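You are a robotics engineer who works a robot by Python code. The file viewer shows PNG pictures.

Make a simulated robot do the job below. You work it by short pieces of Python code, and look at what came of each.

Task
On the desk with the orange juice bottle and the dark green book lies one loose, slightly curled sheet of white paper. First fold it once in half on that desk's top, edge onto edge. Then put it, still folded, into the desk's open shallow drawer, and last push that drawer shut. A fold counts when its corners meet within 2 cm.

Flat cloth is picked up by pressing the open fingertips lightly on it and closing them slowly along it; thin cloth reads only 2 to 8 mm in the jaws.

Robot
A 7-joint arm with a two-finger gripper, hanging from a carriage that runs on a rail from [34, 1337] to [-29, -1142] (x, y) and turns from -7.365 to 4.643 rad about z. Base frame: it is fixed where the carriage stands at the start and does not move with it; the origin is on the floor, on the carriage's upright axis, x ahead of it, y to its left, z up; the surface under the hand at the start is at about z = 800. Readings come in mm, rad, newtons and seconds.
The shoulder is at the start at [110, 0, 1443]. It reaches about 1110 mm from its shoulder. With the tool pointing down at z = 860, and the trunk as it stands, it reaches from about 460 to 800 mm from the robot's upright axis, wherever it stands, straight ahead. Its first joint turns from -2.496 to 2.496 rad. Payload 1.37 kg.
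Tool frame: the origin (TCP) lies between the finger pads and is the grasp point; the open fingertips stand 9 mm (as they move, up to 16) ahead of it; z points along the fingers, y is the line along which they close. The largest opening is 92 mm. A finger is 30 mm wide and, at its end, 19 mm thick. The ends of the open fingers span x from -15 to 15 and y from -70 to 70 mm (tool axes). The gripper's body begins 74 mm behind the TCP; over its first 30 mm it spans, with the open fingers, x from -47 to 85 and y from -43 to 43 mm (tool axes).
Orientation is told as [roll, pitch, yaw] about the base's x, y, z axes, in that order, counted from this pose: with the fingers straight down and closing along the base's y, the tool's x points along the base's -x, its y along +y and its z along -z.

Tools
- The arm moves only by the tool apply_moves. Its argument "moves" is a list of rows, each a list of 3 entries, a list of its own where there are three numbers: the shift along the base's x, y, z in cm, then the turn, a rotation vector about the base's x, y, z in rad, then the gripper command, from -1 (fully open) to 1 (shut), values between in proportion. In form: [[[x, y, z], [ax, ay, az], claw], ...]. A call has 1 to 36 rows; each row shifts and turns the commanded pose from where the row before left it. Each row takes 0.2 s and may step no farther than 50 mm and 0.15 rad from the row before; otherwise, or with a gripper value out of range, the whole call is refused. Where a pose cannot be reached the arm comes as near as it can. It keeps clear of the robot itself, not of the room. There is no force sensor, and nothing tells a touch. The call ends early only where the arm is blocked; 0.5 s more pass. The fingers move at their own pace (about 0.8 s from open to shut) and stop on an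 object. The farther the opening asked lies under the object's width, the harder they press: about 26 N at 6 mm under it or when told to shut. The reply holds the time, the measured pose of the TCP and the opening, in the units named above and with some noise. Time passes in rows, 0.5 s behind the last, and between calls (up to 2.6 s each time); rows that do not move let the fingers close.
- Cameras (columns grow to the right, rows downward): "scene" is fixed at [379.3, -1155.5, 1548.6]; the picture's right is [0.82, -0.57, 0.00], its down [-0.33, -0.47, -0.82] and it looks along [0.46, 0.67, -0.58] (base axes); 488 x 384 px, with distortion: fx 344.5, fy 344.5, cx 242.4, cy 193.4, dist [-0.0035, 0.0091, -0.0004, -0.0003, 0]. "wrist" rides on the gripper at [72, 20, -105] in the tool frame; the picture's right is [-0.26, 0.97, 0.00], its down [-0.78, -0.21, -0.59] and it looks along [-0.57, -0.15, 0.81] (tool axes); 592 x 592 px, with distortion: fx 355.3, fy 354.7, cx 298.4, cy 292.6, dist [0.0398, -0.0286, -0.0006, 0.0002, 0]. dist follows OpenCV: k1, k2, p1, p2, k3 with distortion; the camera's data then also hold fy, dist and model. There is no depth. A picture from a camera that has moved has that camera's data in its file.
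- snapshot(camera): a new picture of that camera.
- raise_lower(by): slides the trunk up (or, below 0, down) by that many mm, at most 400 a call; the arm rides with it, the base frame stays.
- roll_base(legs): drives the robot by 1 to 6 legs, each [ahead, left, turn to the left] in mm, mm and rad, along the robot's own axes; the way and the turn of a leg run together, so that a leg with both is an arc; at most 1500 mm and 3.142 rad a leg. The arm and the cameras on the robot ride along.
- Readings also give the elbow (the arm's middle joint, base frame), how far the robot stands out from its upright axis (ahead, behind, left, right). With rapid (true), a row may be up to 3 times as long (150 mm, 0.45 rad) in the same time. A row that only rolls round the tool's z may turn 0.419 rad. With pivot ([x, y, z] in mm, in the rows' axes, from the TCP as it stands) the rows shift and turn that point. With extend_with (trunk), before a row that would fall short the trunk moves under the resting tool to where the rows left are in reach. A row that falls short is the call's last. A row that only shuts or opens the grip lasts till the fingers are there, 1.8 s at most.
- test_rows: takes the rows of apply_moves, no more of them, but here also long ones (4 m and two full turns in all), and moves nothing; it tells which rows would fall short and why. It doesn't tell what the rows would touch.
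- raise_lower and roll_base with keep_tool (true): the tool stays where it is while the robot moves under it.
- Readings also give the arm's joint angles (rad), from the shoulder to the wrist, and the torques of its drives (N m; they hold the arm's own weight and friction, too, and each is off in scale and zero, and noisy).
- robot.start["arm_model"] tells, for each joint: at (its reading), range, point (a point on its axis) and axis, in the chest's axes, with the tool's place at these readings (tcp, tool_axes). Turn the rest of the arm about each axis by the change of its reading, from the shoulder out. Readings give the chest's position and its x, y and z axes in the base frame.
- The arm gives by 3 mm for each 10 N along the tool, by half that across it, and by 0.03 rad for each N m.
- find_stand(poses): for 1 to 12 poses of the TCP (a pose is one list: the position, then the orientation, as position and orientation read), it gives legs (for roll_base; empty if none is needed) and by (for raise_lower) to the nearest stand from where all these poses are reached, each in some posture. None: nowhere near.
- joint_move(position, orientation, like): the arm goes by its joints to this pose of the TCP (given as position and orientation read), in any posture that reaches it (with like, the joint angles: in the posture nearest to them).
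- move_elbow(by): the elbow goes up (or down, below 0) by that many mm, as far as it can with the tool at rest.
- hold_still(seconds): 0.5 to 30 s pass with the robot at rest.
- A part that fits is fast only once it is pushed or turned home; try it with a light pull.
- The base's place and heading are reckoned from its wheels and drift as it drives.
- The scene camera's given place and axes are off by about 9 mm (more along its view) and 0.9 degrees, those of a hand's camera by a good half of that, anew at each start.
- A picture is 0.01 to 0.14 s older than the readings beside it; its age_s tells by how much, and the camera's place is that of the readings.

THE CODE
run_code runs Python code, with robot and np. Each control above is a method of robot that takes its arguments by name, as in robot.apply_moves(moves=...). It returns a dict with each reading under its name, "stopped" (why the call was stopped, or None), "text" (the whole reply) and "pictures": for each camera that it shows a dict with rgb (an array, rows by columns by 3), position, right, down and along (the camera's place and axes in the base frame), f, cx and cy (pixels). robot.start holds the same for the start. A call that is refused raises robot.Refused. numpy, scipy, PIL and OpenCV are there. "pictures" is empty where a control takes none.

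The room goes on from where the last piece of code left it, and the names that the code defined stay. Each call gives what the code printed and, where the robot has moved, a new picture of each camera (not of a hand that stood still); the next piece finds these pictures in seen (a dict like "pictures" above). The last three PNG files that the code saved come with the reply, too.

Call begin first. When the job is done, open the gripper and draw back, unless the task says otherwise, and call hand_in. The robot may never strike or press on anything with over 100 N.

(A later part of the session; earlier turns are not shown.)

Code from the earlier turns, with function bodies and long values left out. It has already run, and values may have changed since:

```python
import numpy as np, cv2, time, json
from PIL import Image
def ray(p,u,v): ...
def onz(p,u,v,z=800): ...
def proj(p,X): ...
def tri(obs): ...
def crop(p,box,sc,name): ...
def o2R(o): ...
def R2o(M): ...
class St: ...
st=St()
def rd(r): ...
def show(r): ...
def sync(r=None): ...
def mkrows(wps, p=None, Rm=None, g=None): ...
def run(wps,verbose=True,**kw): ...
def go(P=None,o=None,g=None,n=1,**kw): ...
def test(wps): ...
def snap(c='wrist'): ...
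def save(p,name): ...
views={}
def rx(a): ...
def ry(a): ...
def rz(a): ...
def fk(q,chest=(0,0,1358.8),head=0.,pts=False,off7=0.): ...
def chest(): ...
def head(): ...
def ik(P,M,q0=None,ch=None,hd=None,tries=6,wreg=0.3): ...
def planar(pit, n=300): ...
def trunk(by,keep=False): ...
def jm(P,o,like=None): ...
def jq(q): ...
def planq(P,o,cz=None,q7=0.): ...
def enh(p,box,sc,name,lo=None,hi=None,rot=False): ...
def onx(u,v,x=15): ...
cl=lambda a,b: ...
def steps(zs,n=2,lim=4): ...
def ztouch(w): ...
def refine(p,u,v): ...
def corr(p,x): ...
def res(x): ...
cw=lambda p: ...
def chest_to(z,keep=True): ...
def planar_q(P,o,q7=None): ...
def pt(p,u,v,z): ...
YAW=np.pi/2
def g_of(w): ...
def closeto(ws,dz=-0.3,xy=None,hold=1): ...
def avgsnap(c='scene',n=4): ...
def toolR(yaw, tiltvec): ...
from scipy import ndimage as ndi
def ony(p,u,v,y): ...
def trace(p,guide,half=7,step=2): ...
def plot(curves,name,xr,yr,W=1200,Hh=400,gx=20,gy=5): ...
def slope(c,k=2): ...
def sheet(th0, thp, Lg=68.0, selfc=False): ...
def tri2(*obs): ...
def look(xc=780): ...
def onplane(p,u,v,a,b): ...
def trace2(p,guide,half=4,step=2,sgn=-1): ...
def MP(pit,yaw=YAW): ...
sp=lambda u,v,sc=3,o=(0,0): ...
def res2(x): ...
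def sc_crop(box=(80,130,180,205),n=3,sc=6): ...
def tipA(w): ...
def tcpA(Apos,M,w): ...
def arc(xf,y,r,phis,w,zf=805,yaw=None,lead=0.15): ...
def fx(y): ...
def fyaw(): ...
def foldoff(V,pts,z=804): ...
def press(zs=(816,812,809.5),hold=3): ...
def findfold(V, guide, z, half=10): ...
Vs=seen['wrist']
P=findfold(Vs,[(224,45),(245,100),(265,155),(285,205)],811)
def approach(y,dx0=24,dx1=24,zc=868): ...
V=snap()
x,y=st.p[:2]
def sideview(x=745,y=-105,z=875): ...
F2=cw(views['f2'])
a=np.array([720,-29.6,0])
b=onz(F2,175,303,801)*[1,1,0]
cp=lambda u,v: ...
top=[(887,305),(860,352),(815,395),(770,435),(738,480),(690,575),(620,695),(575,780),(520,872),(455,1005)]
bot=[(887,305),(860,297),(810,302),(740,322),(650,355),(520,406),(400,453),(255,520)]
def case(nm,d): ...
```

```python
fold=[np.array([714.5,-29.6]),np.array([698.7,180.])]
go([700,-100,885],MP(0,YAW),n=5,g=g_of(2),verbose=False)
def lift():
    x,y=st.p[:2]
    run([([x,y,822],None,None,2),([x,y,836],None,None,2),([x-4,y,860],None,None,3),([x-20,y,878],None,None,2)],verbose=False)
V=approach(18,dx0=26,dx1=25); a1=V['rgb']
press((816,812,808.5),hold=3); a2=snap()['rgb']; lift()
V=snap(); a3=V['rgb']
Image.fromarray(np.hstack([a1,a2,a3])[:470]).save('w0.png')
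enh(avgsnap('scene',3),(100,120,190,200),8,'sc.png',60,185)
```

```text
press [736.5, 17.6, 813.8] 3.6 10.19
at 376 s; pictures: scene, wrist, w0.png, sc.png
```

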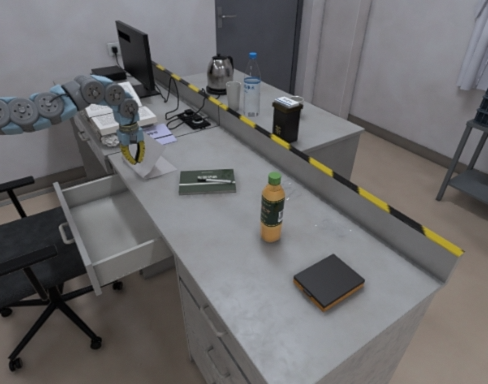

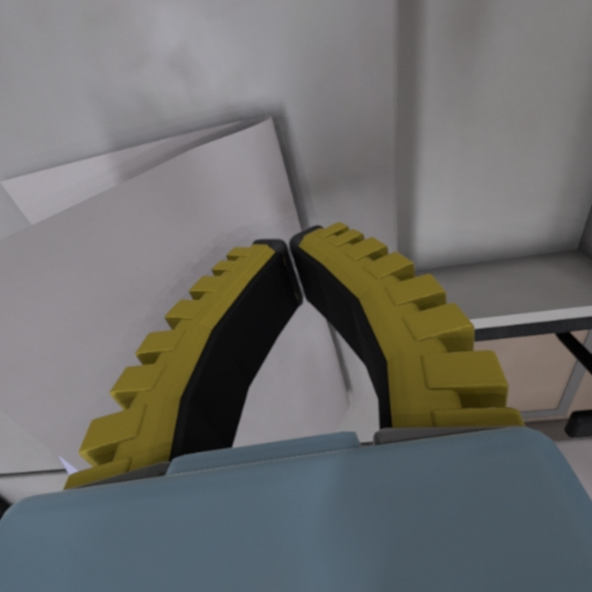

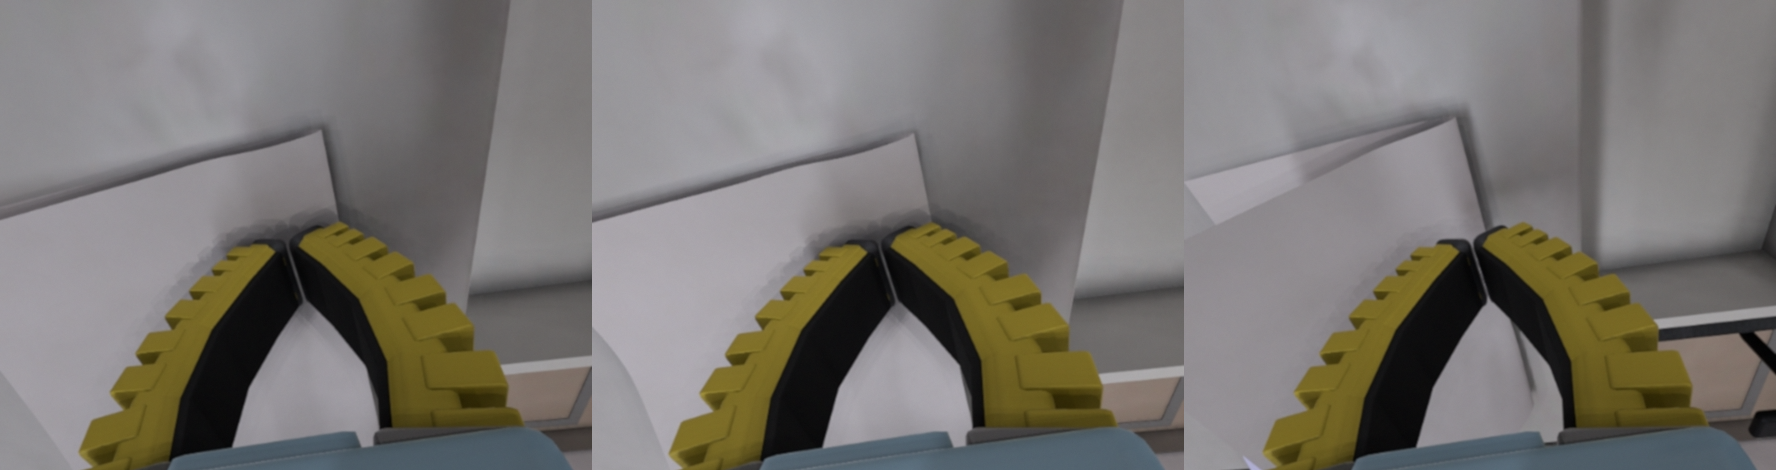

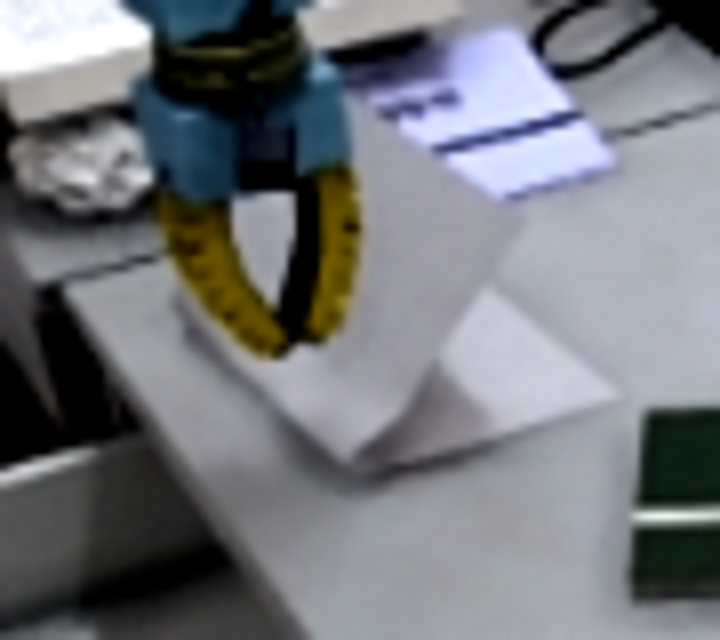

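```python
Vc=cw(V); print(onz(Vc,272,118,813),onz(Vc,349,402,812))
fold=[onz(Vc,272,118,813)[:2]-[3,0],onz(Vc,349,402,812)[:2]-[3,0]]
rows=[]
for y in (108,137,165):
    V=approach(y,dx0=26,dx1=25); press((816,812,808.5),hold=3); rows.append(snap()['rgb']); lift()
Image.fromarray(np.hstack(rows)[:470]).save('w0.png')
enh(avgsnap('scene',3),(100,120,190,200),8,'sc.png',60,185)
```

```text
[717.683 -26.824 813.   ] [705.208 179.232 812.   ]
press [732.8, 107.4, 813.4] 0.0 7.28
press [732.1, 137.6, 813.8] 3.6 10.23
press [731.2, 164.7, 813.3] 3.6 9.5
at 401 s; pictures: scene, wrist, w0.png, sc.png
```

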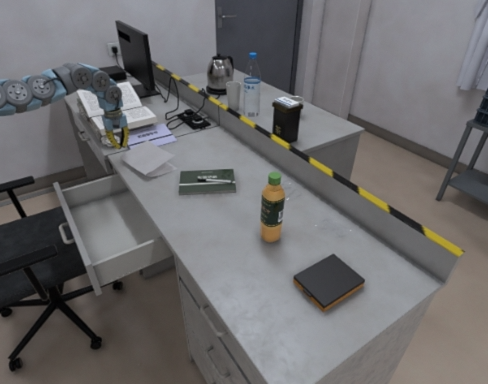

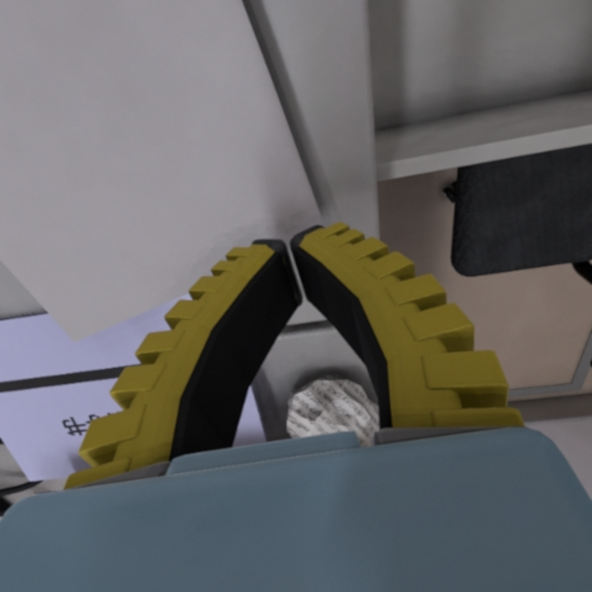

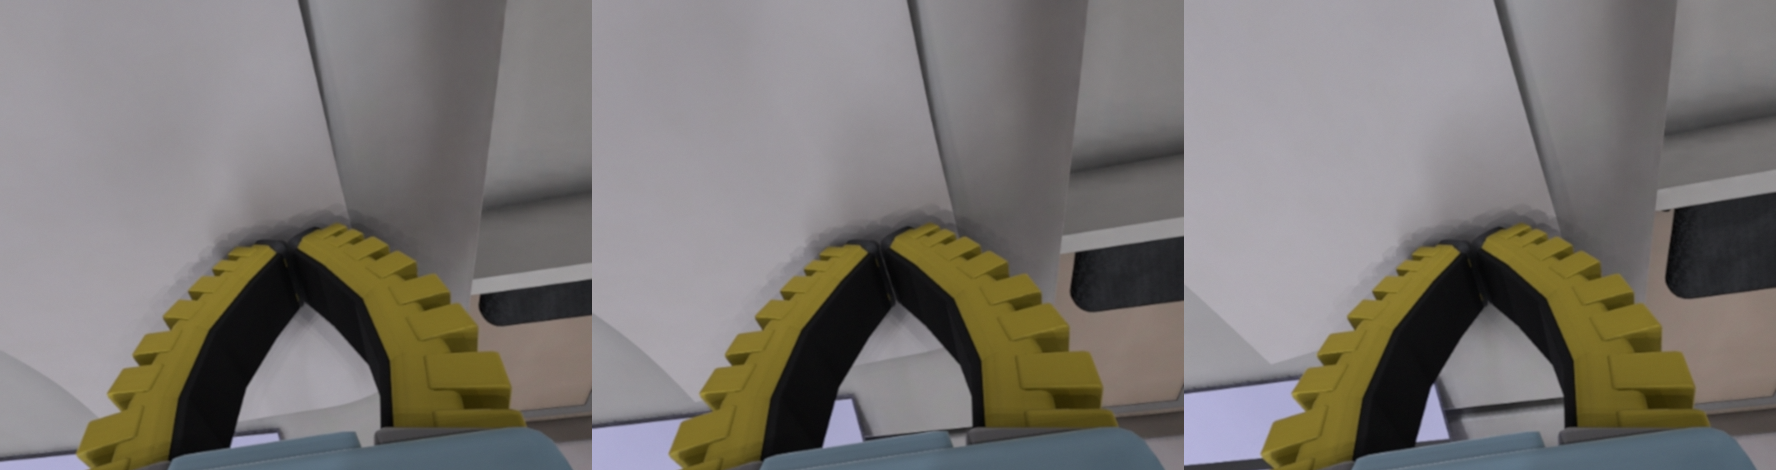

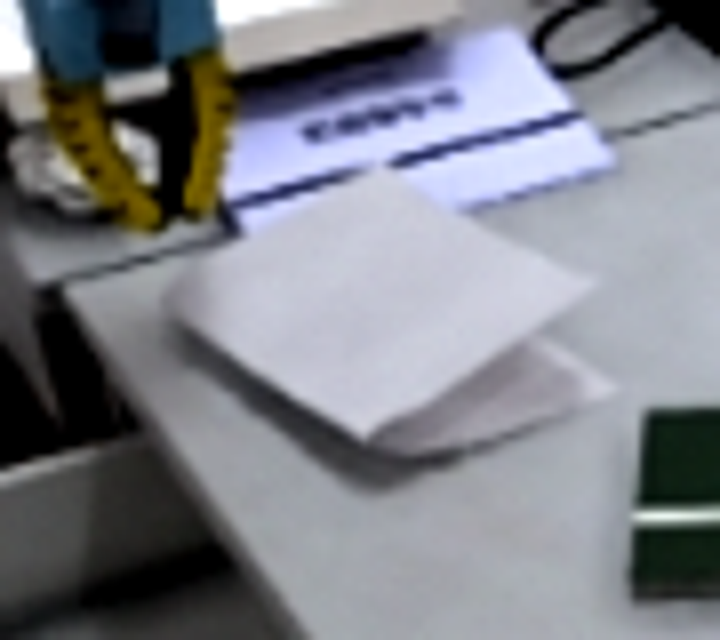

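```python
go([705,40,890],MP(0,YAW),n=4,verbose=False)
views['f1']=avgsnap('wrist',2); enh(views['f1'],(0,0,592,470),2,'w0.png',60,185)
F2=sideview(); F1=cw(views['f1'])
```

```text
at 405 s; pictures: scene, wrist, w0.png, w.png
```

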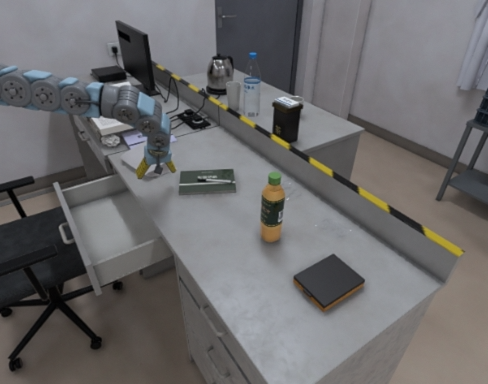

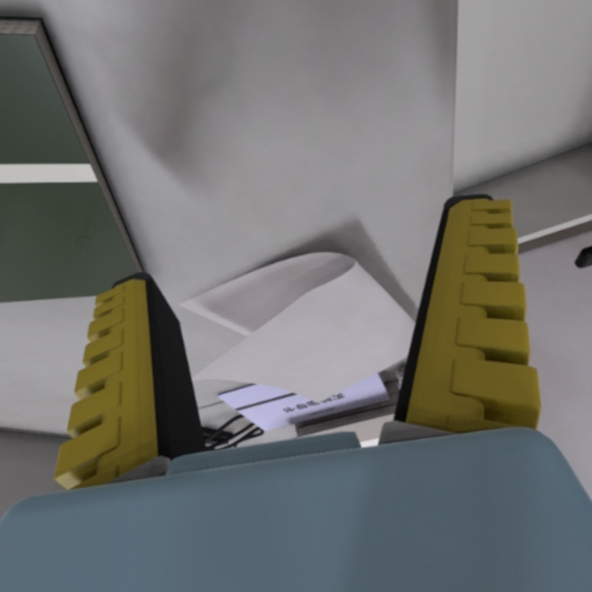

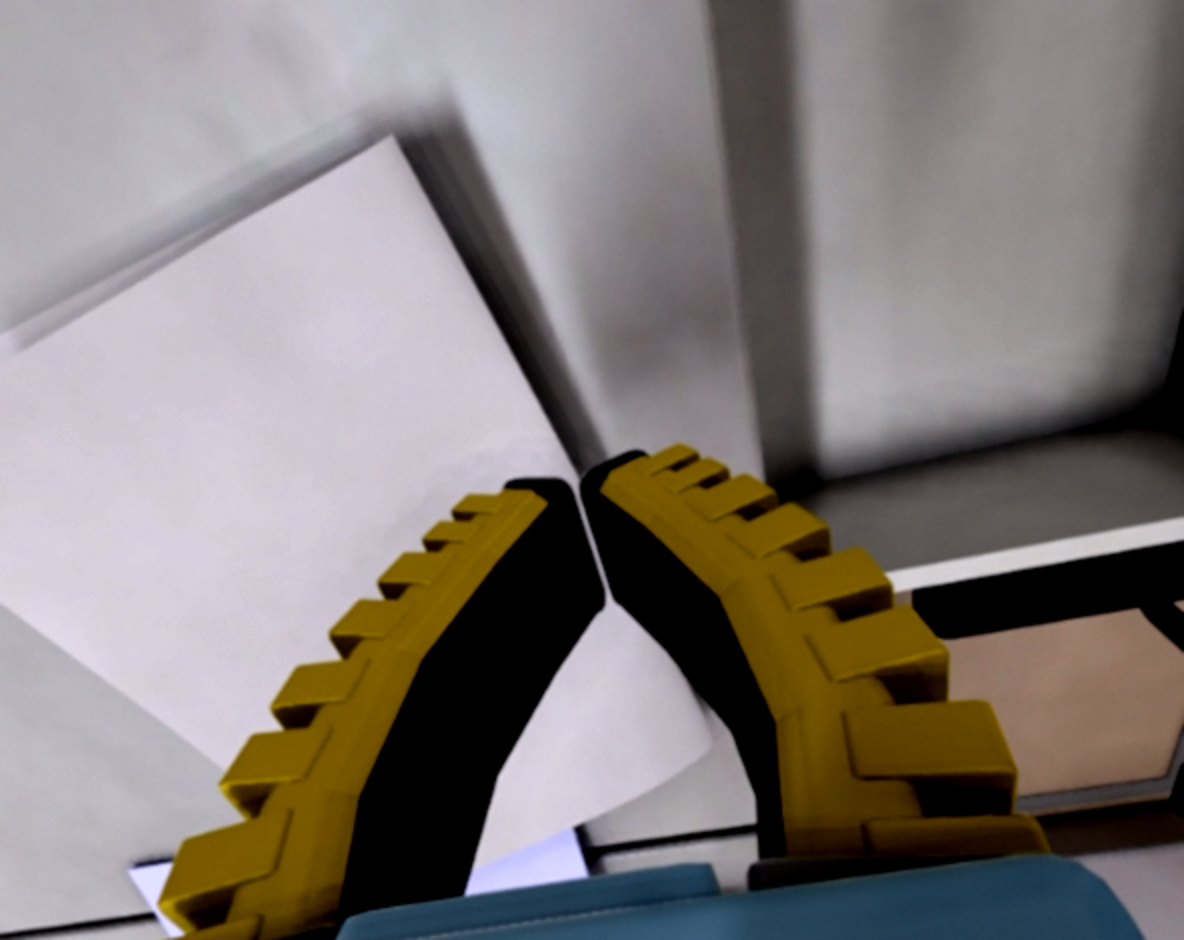

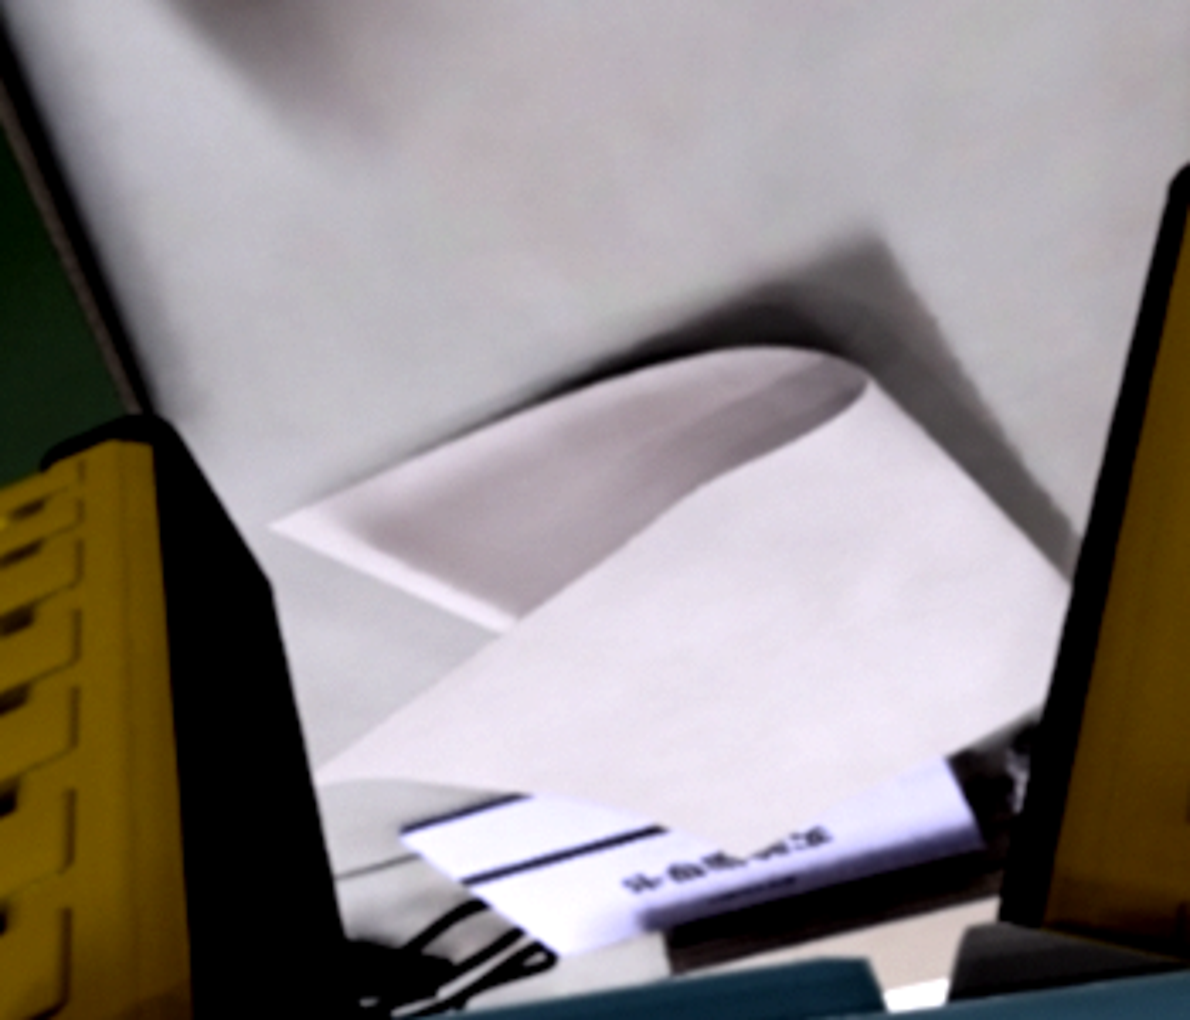

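```python
e1=tri([(F1,196,67),(F2,)+cp(870,380)]);print(e1,onz(F2,*cp(268,524),801),[onz(F1,355,372,z).round(1) for z in (815,825)])
b=onz(F2,*cp(268,524),801)
fold=[np.array([b[0]-147.5,e1[0][1]]),onz(F1,355,372,822)[:2]-[4,0]];print(fold)
go([700,-100,885],MP(0,YAW),n=5,g=g_of(2),verbose=False)
def approach(y,dx=28,zc=862):
    x=fx(y); M=MP(0,fyaw())
    run([([x+dx,y,zc+10],M,None,3),([x+dx,y,836],M,None,4),([x+dx,y,821],M,None,3)],verbose=False)
def lift():
    x,y=st.p[:2]
    run([([x,y,822],None,None,2),([x,y,836],None,None,2),([x,y,866],None,None,3)],verbose=False)
rows=[];ims=[]
for y in (76,46,16,-13):
    approach(y); press((816,812,808),hold=3); rows.append(snap()['rgb']); lift(); ims.append(sc_crop((100,120,190,200),n=2))
Image.fromarray(np.hstack([a[:470,100:500] for a in rows])).save('w0.png')
Image.fromarray(np.vstack([np.hstack(ims[:2]),np.hstack(ims[2:])])).save('sc.png')
```

```text
(array([726.261, -32.469, 829.398]), [1.1, 1.1]) [860.712 -18.413 801.   ] [array([698.1, 176.4, 815. ]), array([697.4, 165.1, 825. ])]
[array([713.212, -32.469]), array([693.581, 168.469])]
press [731.7, 76.2, 813.9] 3.5 13.3
press [733.9, 44.4, 811.4] 3.5 12.35
press [737.6, 16.5, 813.2] 2.6 8.5
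press [739.8, -11.1, 814.1] 3.1 13.21
at 435 s; pictures: scene, wrist, w0.png, sc.png
```

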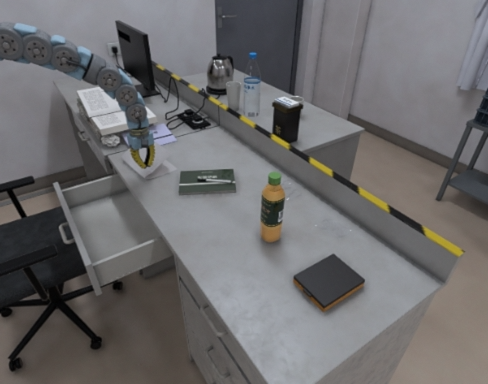

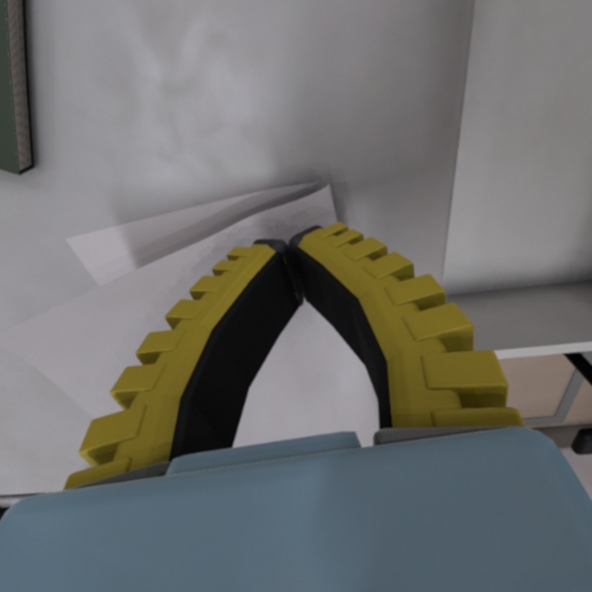

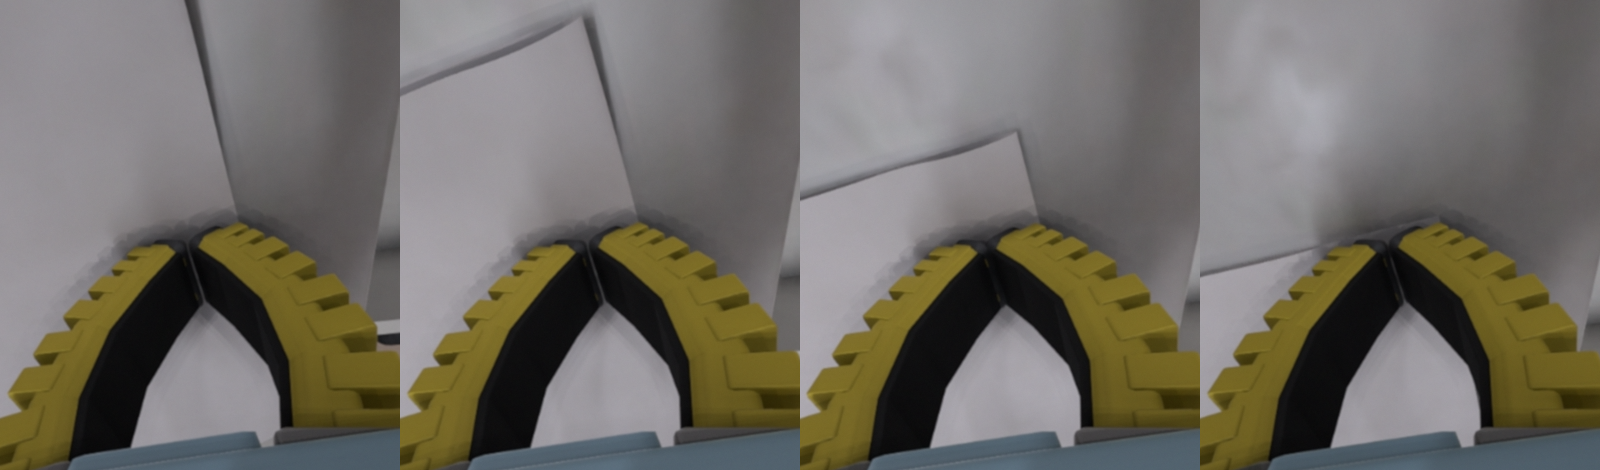

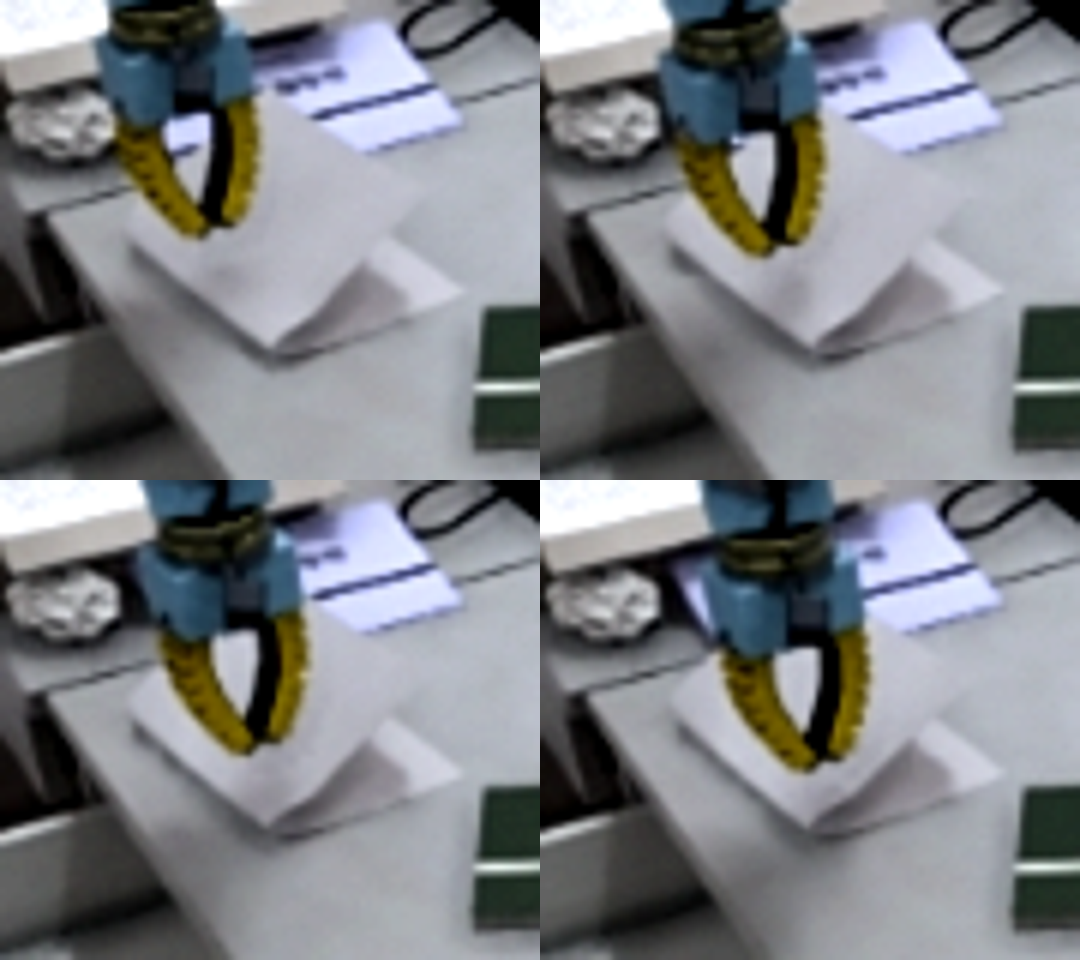

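```python
import inspect
print(st.p, st.g, chest())
```

```text
[739.31 -13.   866.  ] 0.9566630552546046 [   0.8    0.3 1423.9]
at 435 s; pictures: none, as the robot has not moved
```

```python
V=sideview()
Image.fromarray(sc_crop()).save('s.png')
print(st.last['joint angles'] if 'joint angles' in st.last else st.last.keys())
```

```text
[0.012, 0.443, 0.223, -0.016, 0.501, -0.506, -1.963]
at 438 s; pictures: scene, wrist, w.png, s.png
```

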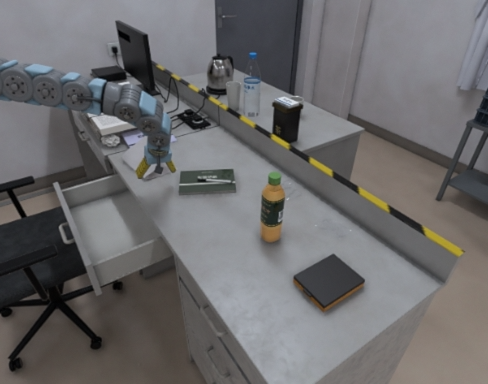

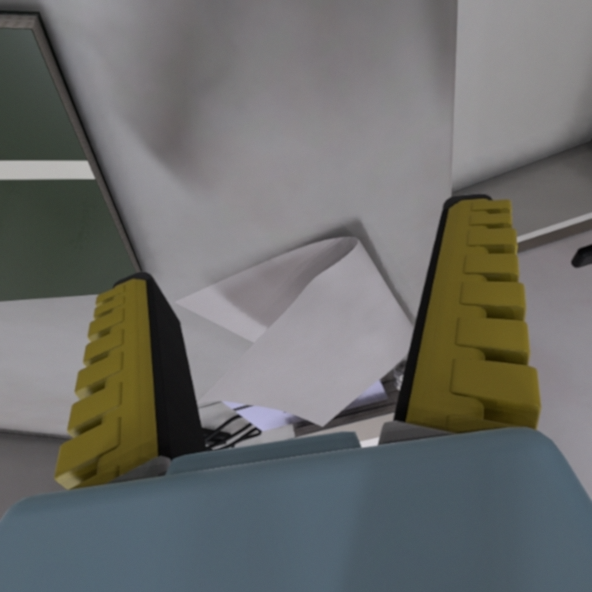

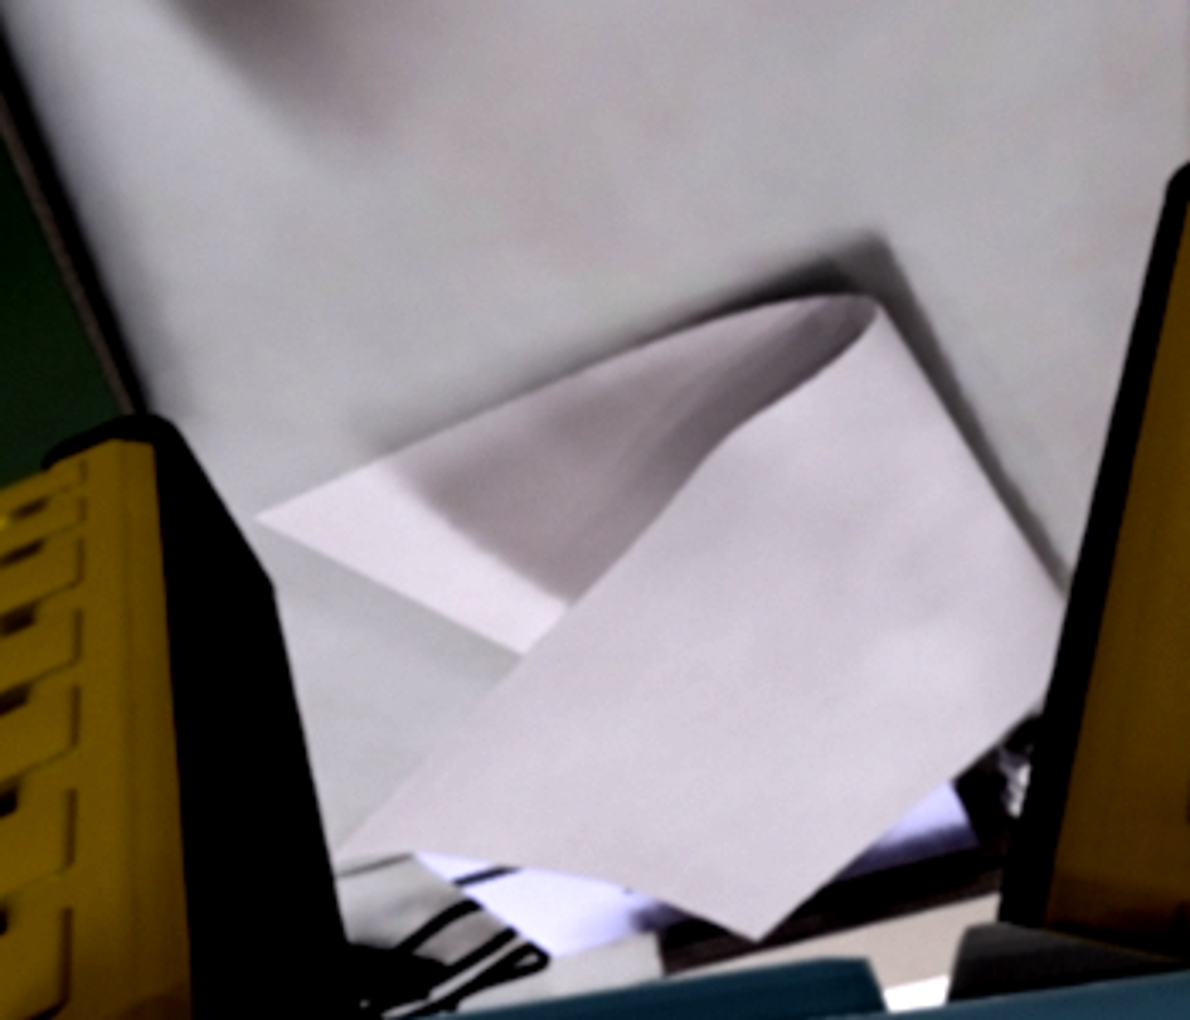

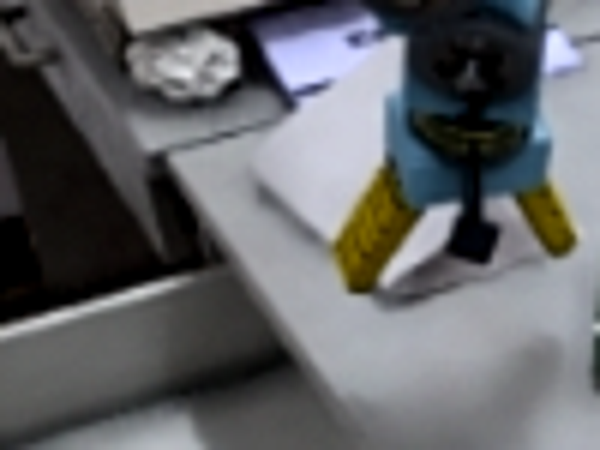

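```python
d=np.array([861-714,-18+30,0.]);d/=np.linalg.norm(d); nrm=np.array([-d[1],d[0],0])
for u,v in [(258,518),(450,436),(600,370),(700,322),(790,297),(860,294),(876,305),(850,345),(730,435),(570,605),(450,740),(338,860)]:
    uu,vv=sp(u,v,3.4,(100,150)); o,dd=ray(V,uu,vv); t=(np.array([714,-30,0])-o)@nrm/(dd@nrm); print(u,v,(o+t*dd).round(0))
print(onz(V,*sp(258,518,3.4,(100,150)),802))
```

```text
258 518 [863. -18. 798.]
450 436 [812. -22. 799.]
600 370 [775. -25. 800.]
700 322 [753. -27. 799.]
790 297 [734. -28. 803.]
860 294 [722. -29. 809.]
876 305 [720. -30. 812.]
850 345 [727. -29. 818.]
730 435 [752. -27. 826.]
570 605 [790. -24. 847.]
450 740 [818. -21. 864.]
338 860 [845. -19. 879.]
[858.635 -22.982 802.   ]
at 438 s; pictures: none, as the robot has not moved
```

```python
yw=0.08
go([745,-105,935],n=4,verbose=False)
go([760,75,945],MP(-0.25,yw),n=14,verbose=True)
T=avgsnap('wrist',2); enh(T,(0,0,592,470),2,'w0.png',60,190)
Image.fromarray(sc_crop()).save('s.png')
print(chest())
```

```text
t 443.6 pos [761.7, 76.0, 947.9] ori [-0.021, -0.247, 0.077] w 91.6 stop None
  q [-0.742, 0.232, 0.518, 0.271, 0.726, -0.576, 0.195] tau [-0.92, 18.95, 10.79, 4.82, -0.36, 0.4, -0.23] elbow [482.5, 19.8, 1163.2] trunk [-330.0, 251.0]
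[   0.3    0.5 1414.9]
at 444 s; pictures: scene, wrist, w0.png, s.png
```

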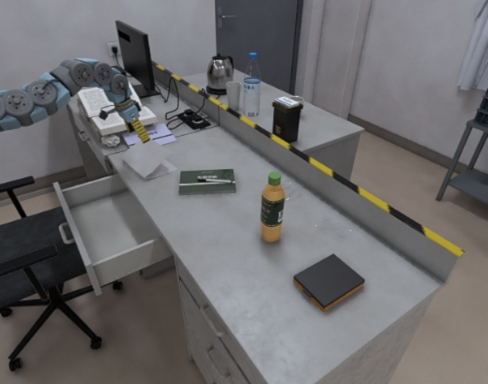

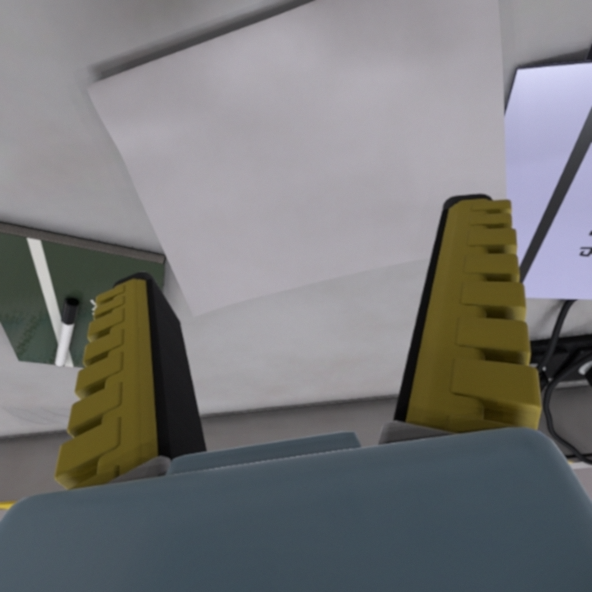

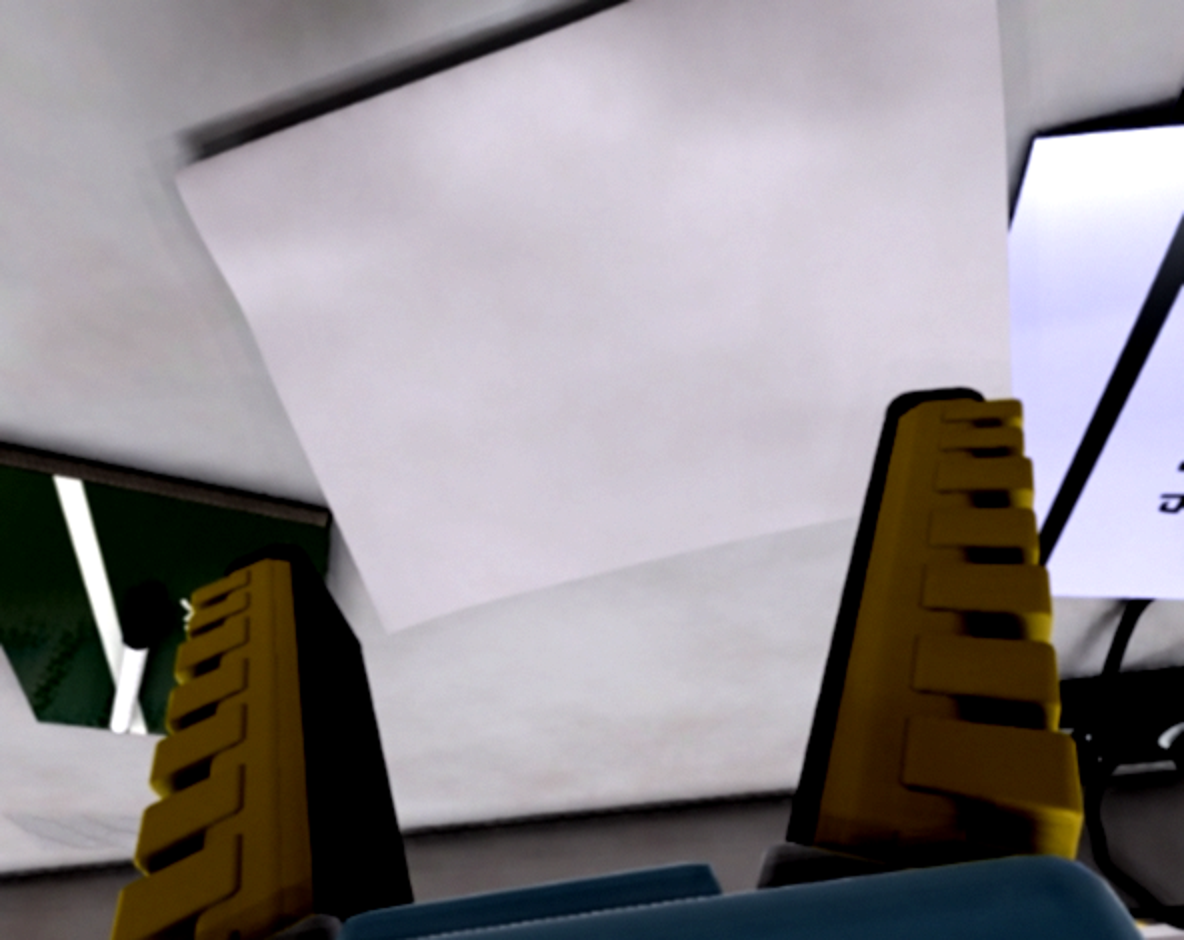

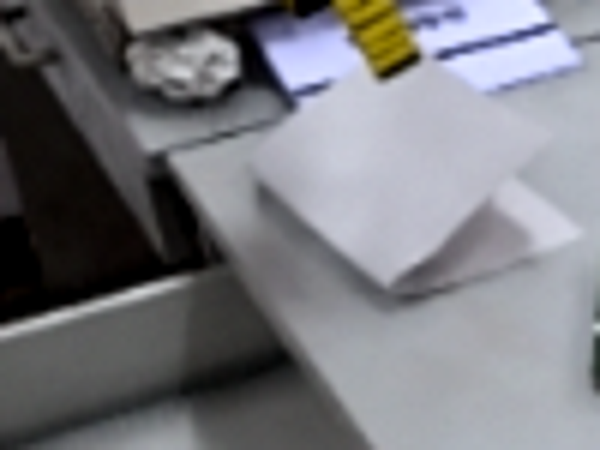

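```python
ims=[]
run([([780,80,900],None,None,3),([787,80,868],None,None,3),([795,81,845],None,None,3)],verbose=False); ims.append(sc_crop(n=2))
run([([799,81,828],None,None,3),([800,81,818],None,None,3)]); ims.append(sc_crop(n=2))
T=avgsnap('wrist',2); enh(T,(0,0,592,470),2,'w0.png',60,190)
run([([799,81,828],None,None,4),([797,81,840],None,None,5)]); ims.append(sc_crop(n=2))
run([([793,81,856],None,None,5),([785,80,880],None,None,5),([775,80,910],None,None,3),(None,None,None,5)]); ims.append(sc_crop(n=2))
Image.fromarray(np.vstack([np.hstack(ims[:2]),np.hstack(ims[2:])])).save('s.png')
```

```text
t 447.7 pos [801.1, 81.7, 818.8] ori [-0.021, -0.247, 0.078] w 91.6 stop None
  q [-0.658, 0.346, 0.333, 0.061, 0.321, -0.382, -0.07] tau [-0.01, 22.88, 6.02, 7.75, -0.11, 0.18, -0.34] elbow [521.9, 80.6, 1140.4] trunk [-327.0, 254.0]
t 450.0 pos [797.4, 82.2, 841.8] ori [-0.021, -0.248, 0.078] w 91.6 stop None
  q [-0.714, 0.319, 0.379, 0.106, 0.394, -0.426, -0.035] tau [-0.58, 24.2, 7.08, 6.17, -0.15, 0.45, -0.15] elbow [514.5, 75.3, 1138.9] trunk [-327.0, 254.0]
t 453.8 pos [776.1, 79.6, 912.5] ori [-0.021, -0.247, 0.078] w 91.6 stop None
  q [-0.782, 0.253, 0.492, 0.22, 0.628, -0.538, 0.115] tau [-0.09, 20.67, 10.66, 6.07, -0.23, 0.47, -0.3] elbow [489.6, 39.7, 1148.7] trunk [-327.0, 254.0]
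at 454 s; pictures: scene, wrist, w0.png, s.png
```

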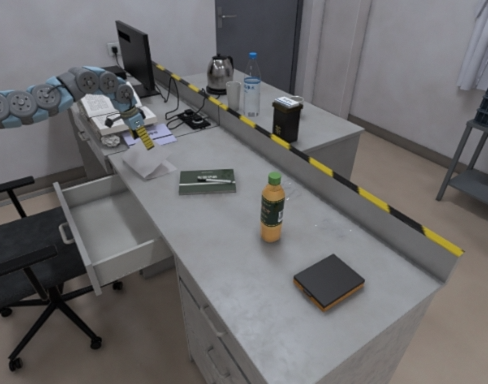

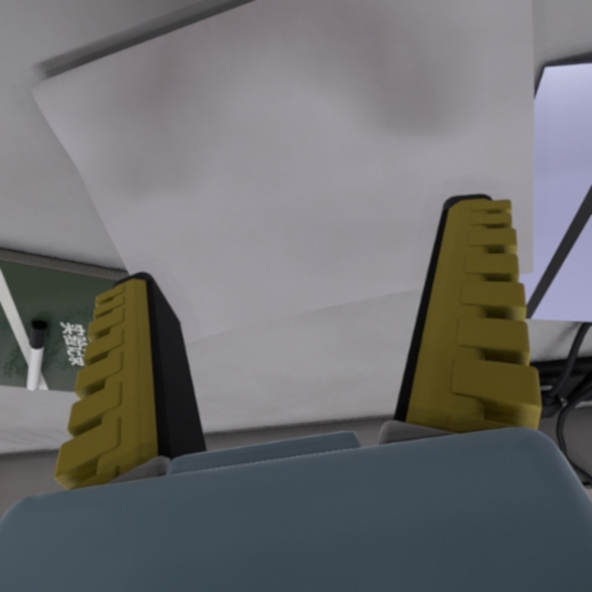

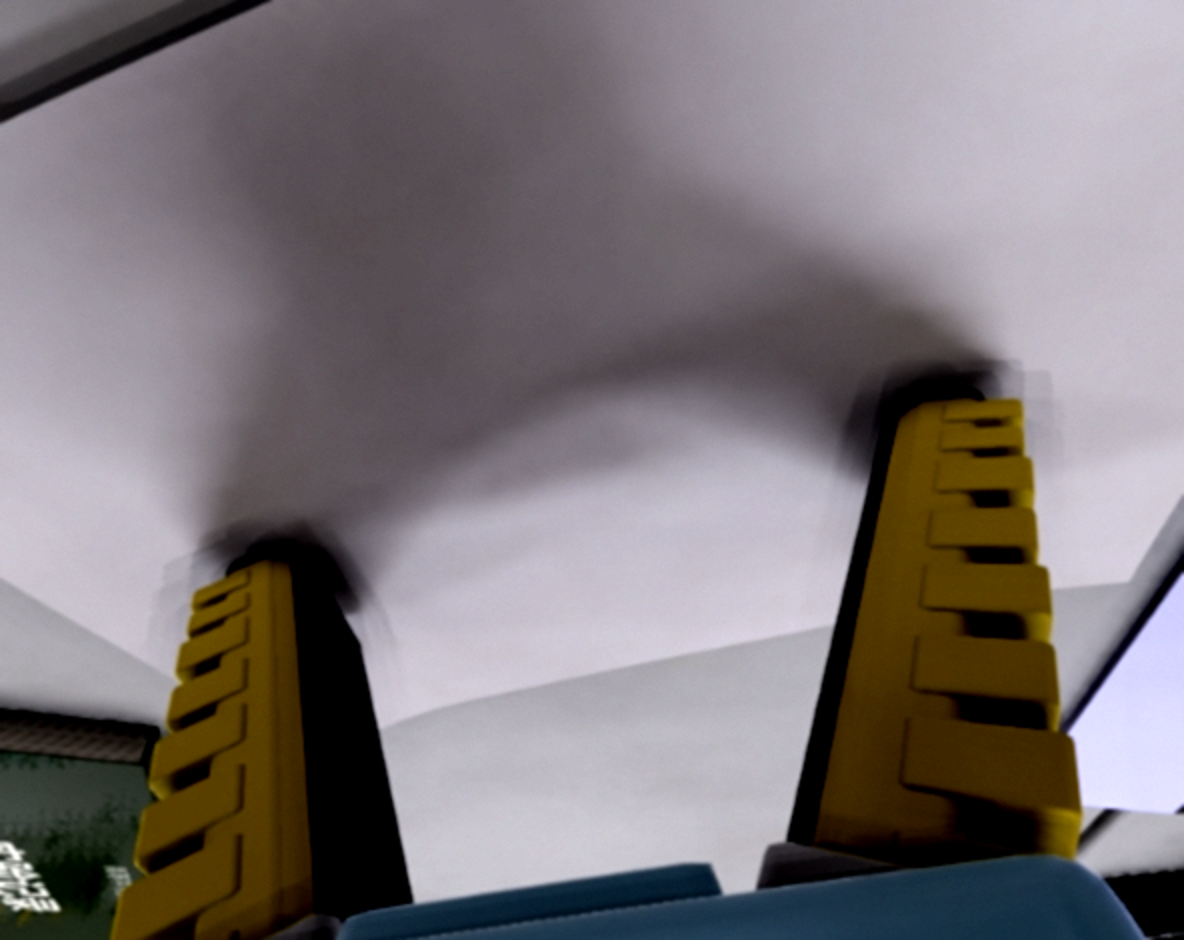

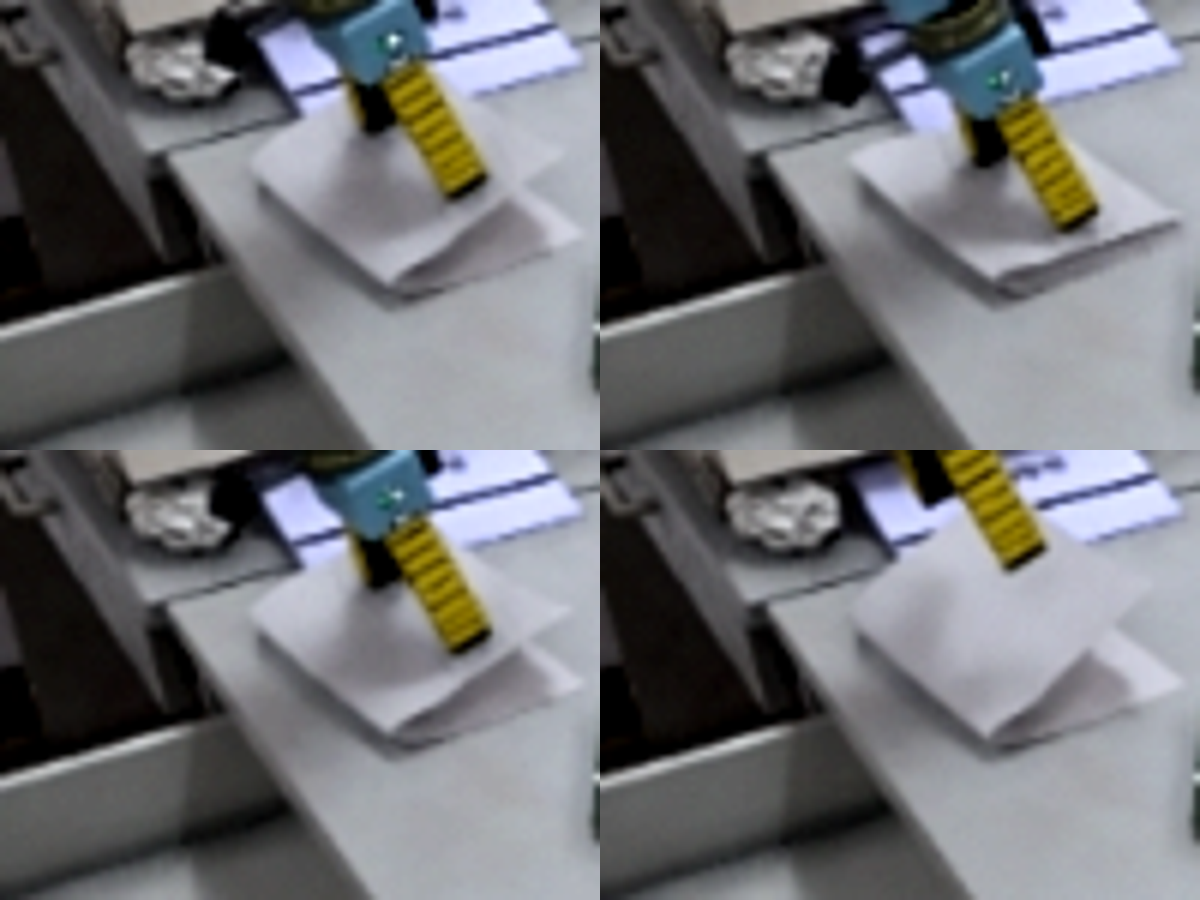

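```python
def side2(name='w.png',n=3):
    p=st.p.copy()
    if p[2]<925: go([min(p[0],760),p[1],935],n=4,verbose=False)
    go([735,-105,935],MP(0,YAW),n=14,g=-1,verbose=False)
    go([745,-105,875],toolR(YAW-0.15,[0.45,0,0]),n=6,g=-1,verbose=False)
    V=avgsnap('wrist',n); enh(V,(100,150,450,450),3.4,name,60,185,rot=True); return cw(V)
V=side2()
```

```text
at 460 s; pictures: scene, wrist, w.png
```

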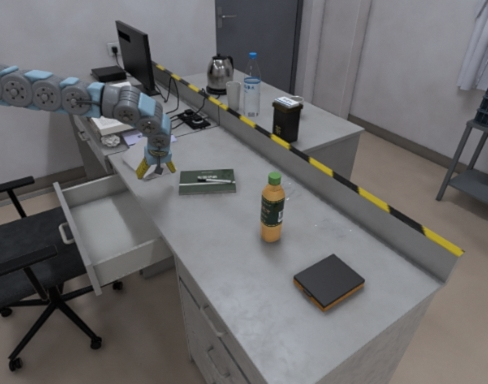

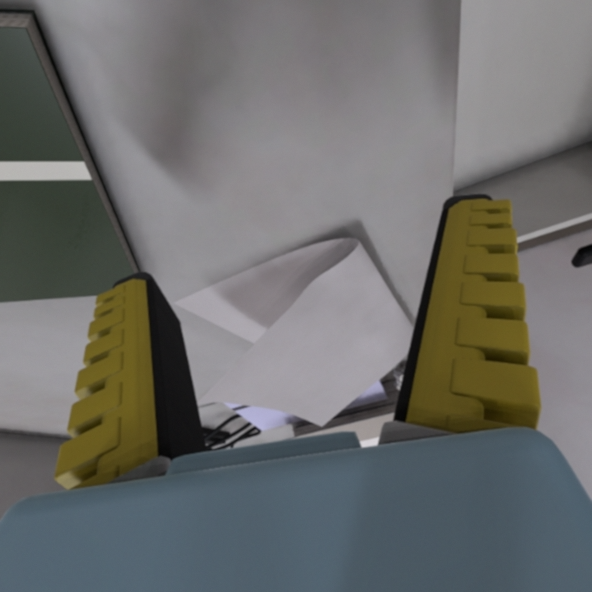

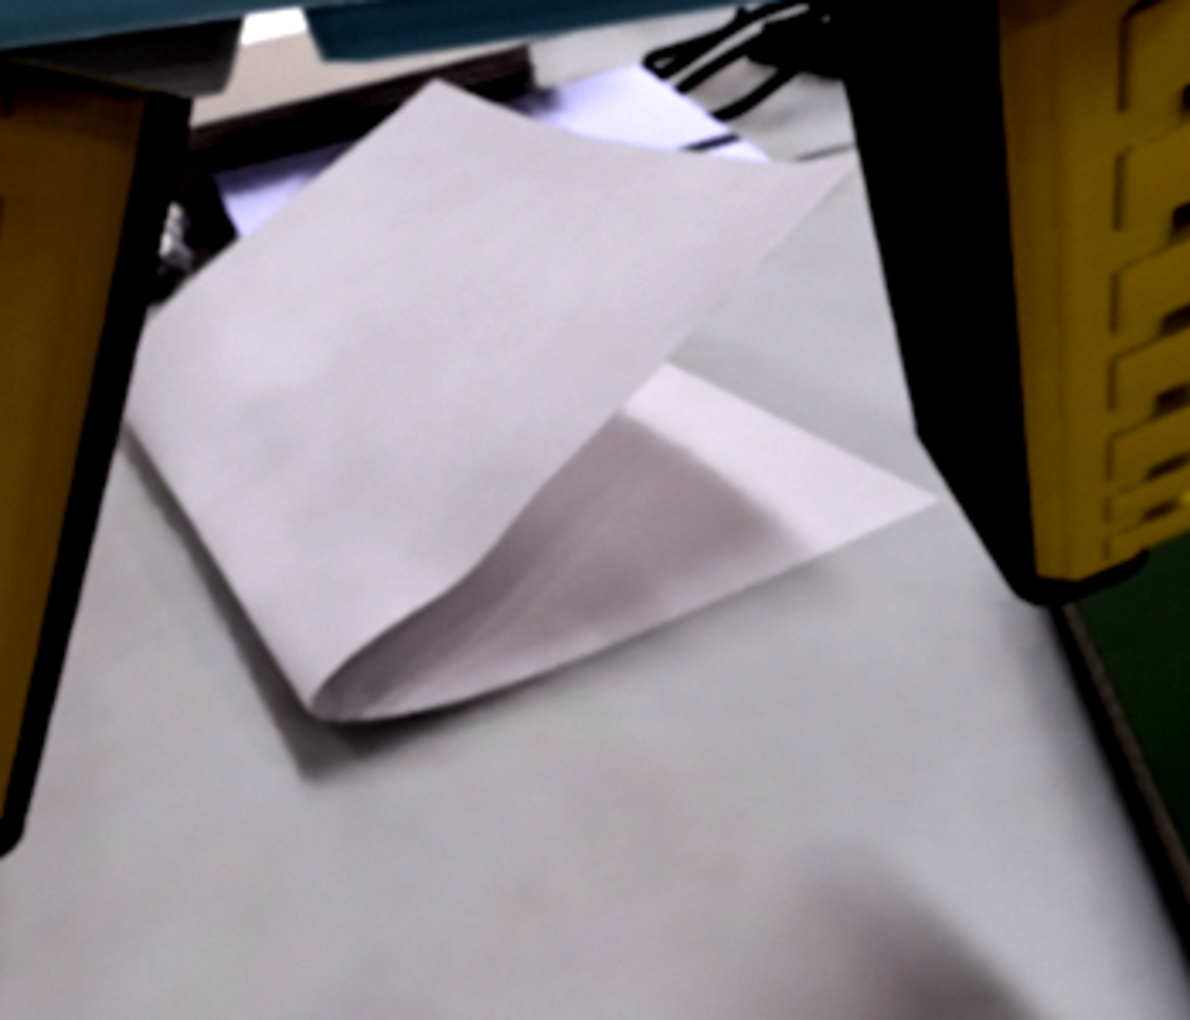

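```python
def rp(u,v): return sp(1189-u,1019-v,3.4,(100,150))
S=avgsnap('scene',1)
Vs=V
go([735,-105,935],MP(0,YAW),n=6,verbose=False)
go([700,80,960],MP(-0.25,0.08),n=14,verbose=False)
T=cw(avgsnap('wrist',4)); enh(T,(0,0,592,470),2,'w0.png',125,180)
go([740,80,900],MP(-0.75,0.08),n=8)
F=cw(avgsnap('wrist',4)); enh(F,(0,0,592,470),2,'w1.png',110,185)
```

```text
t 467.3 pos [739.4, 80.3, 902.3] ori [-0.067, -0.74, 0.104] w 91.6 stop None
  q [-0.571, 0.066, 0.511, 0.438, 0.576, -0.431, 0.648] tau [-0.47, 18.31, 8.86, 4.58, -0.83, 0.81, -0.18] elbow [389.2, -55.2, 1059.4] trunk [-307.0, 274.0]
at 467 s; pictures: scene, wrist, w0.png, w1.png
```

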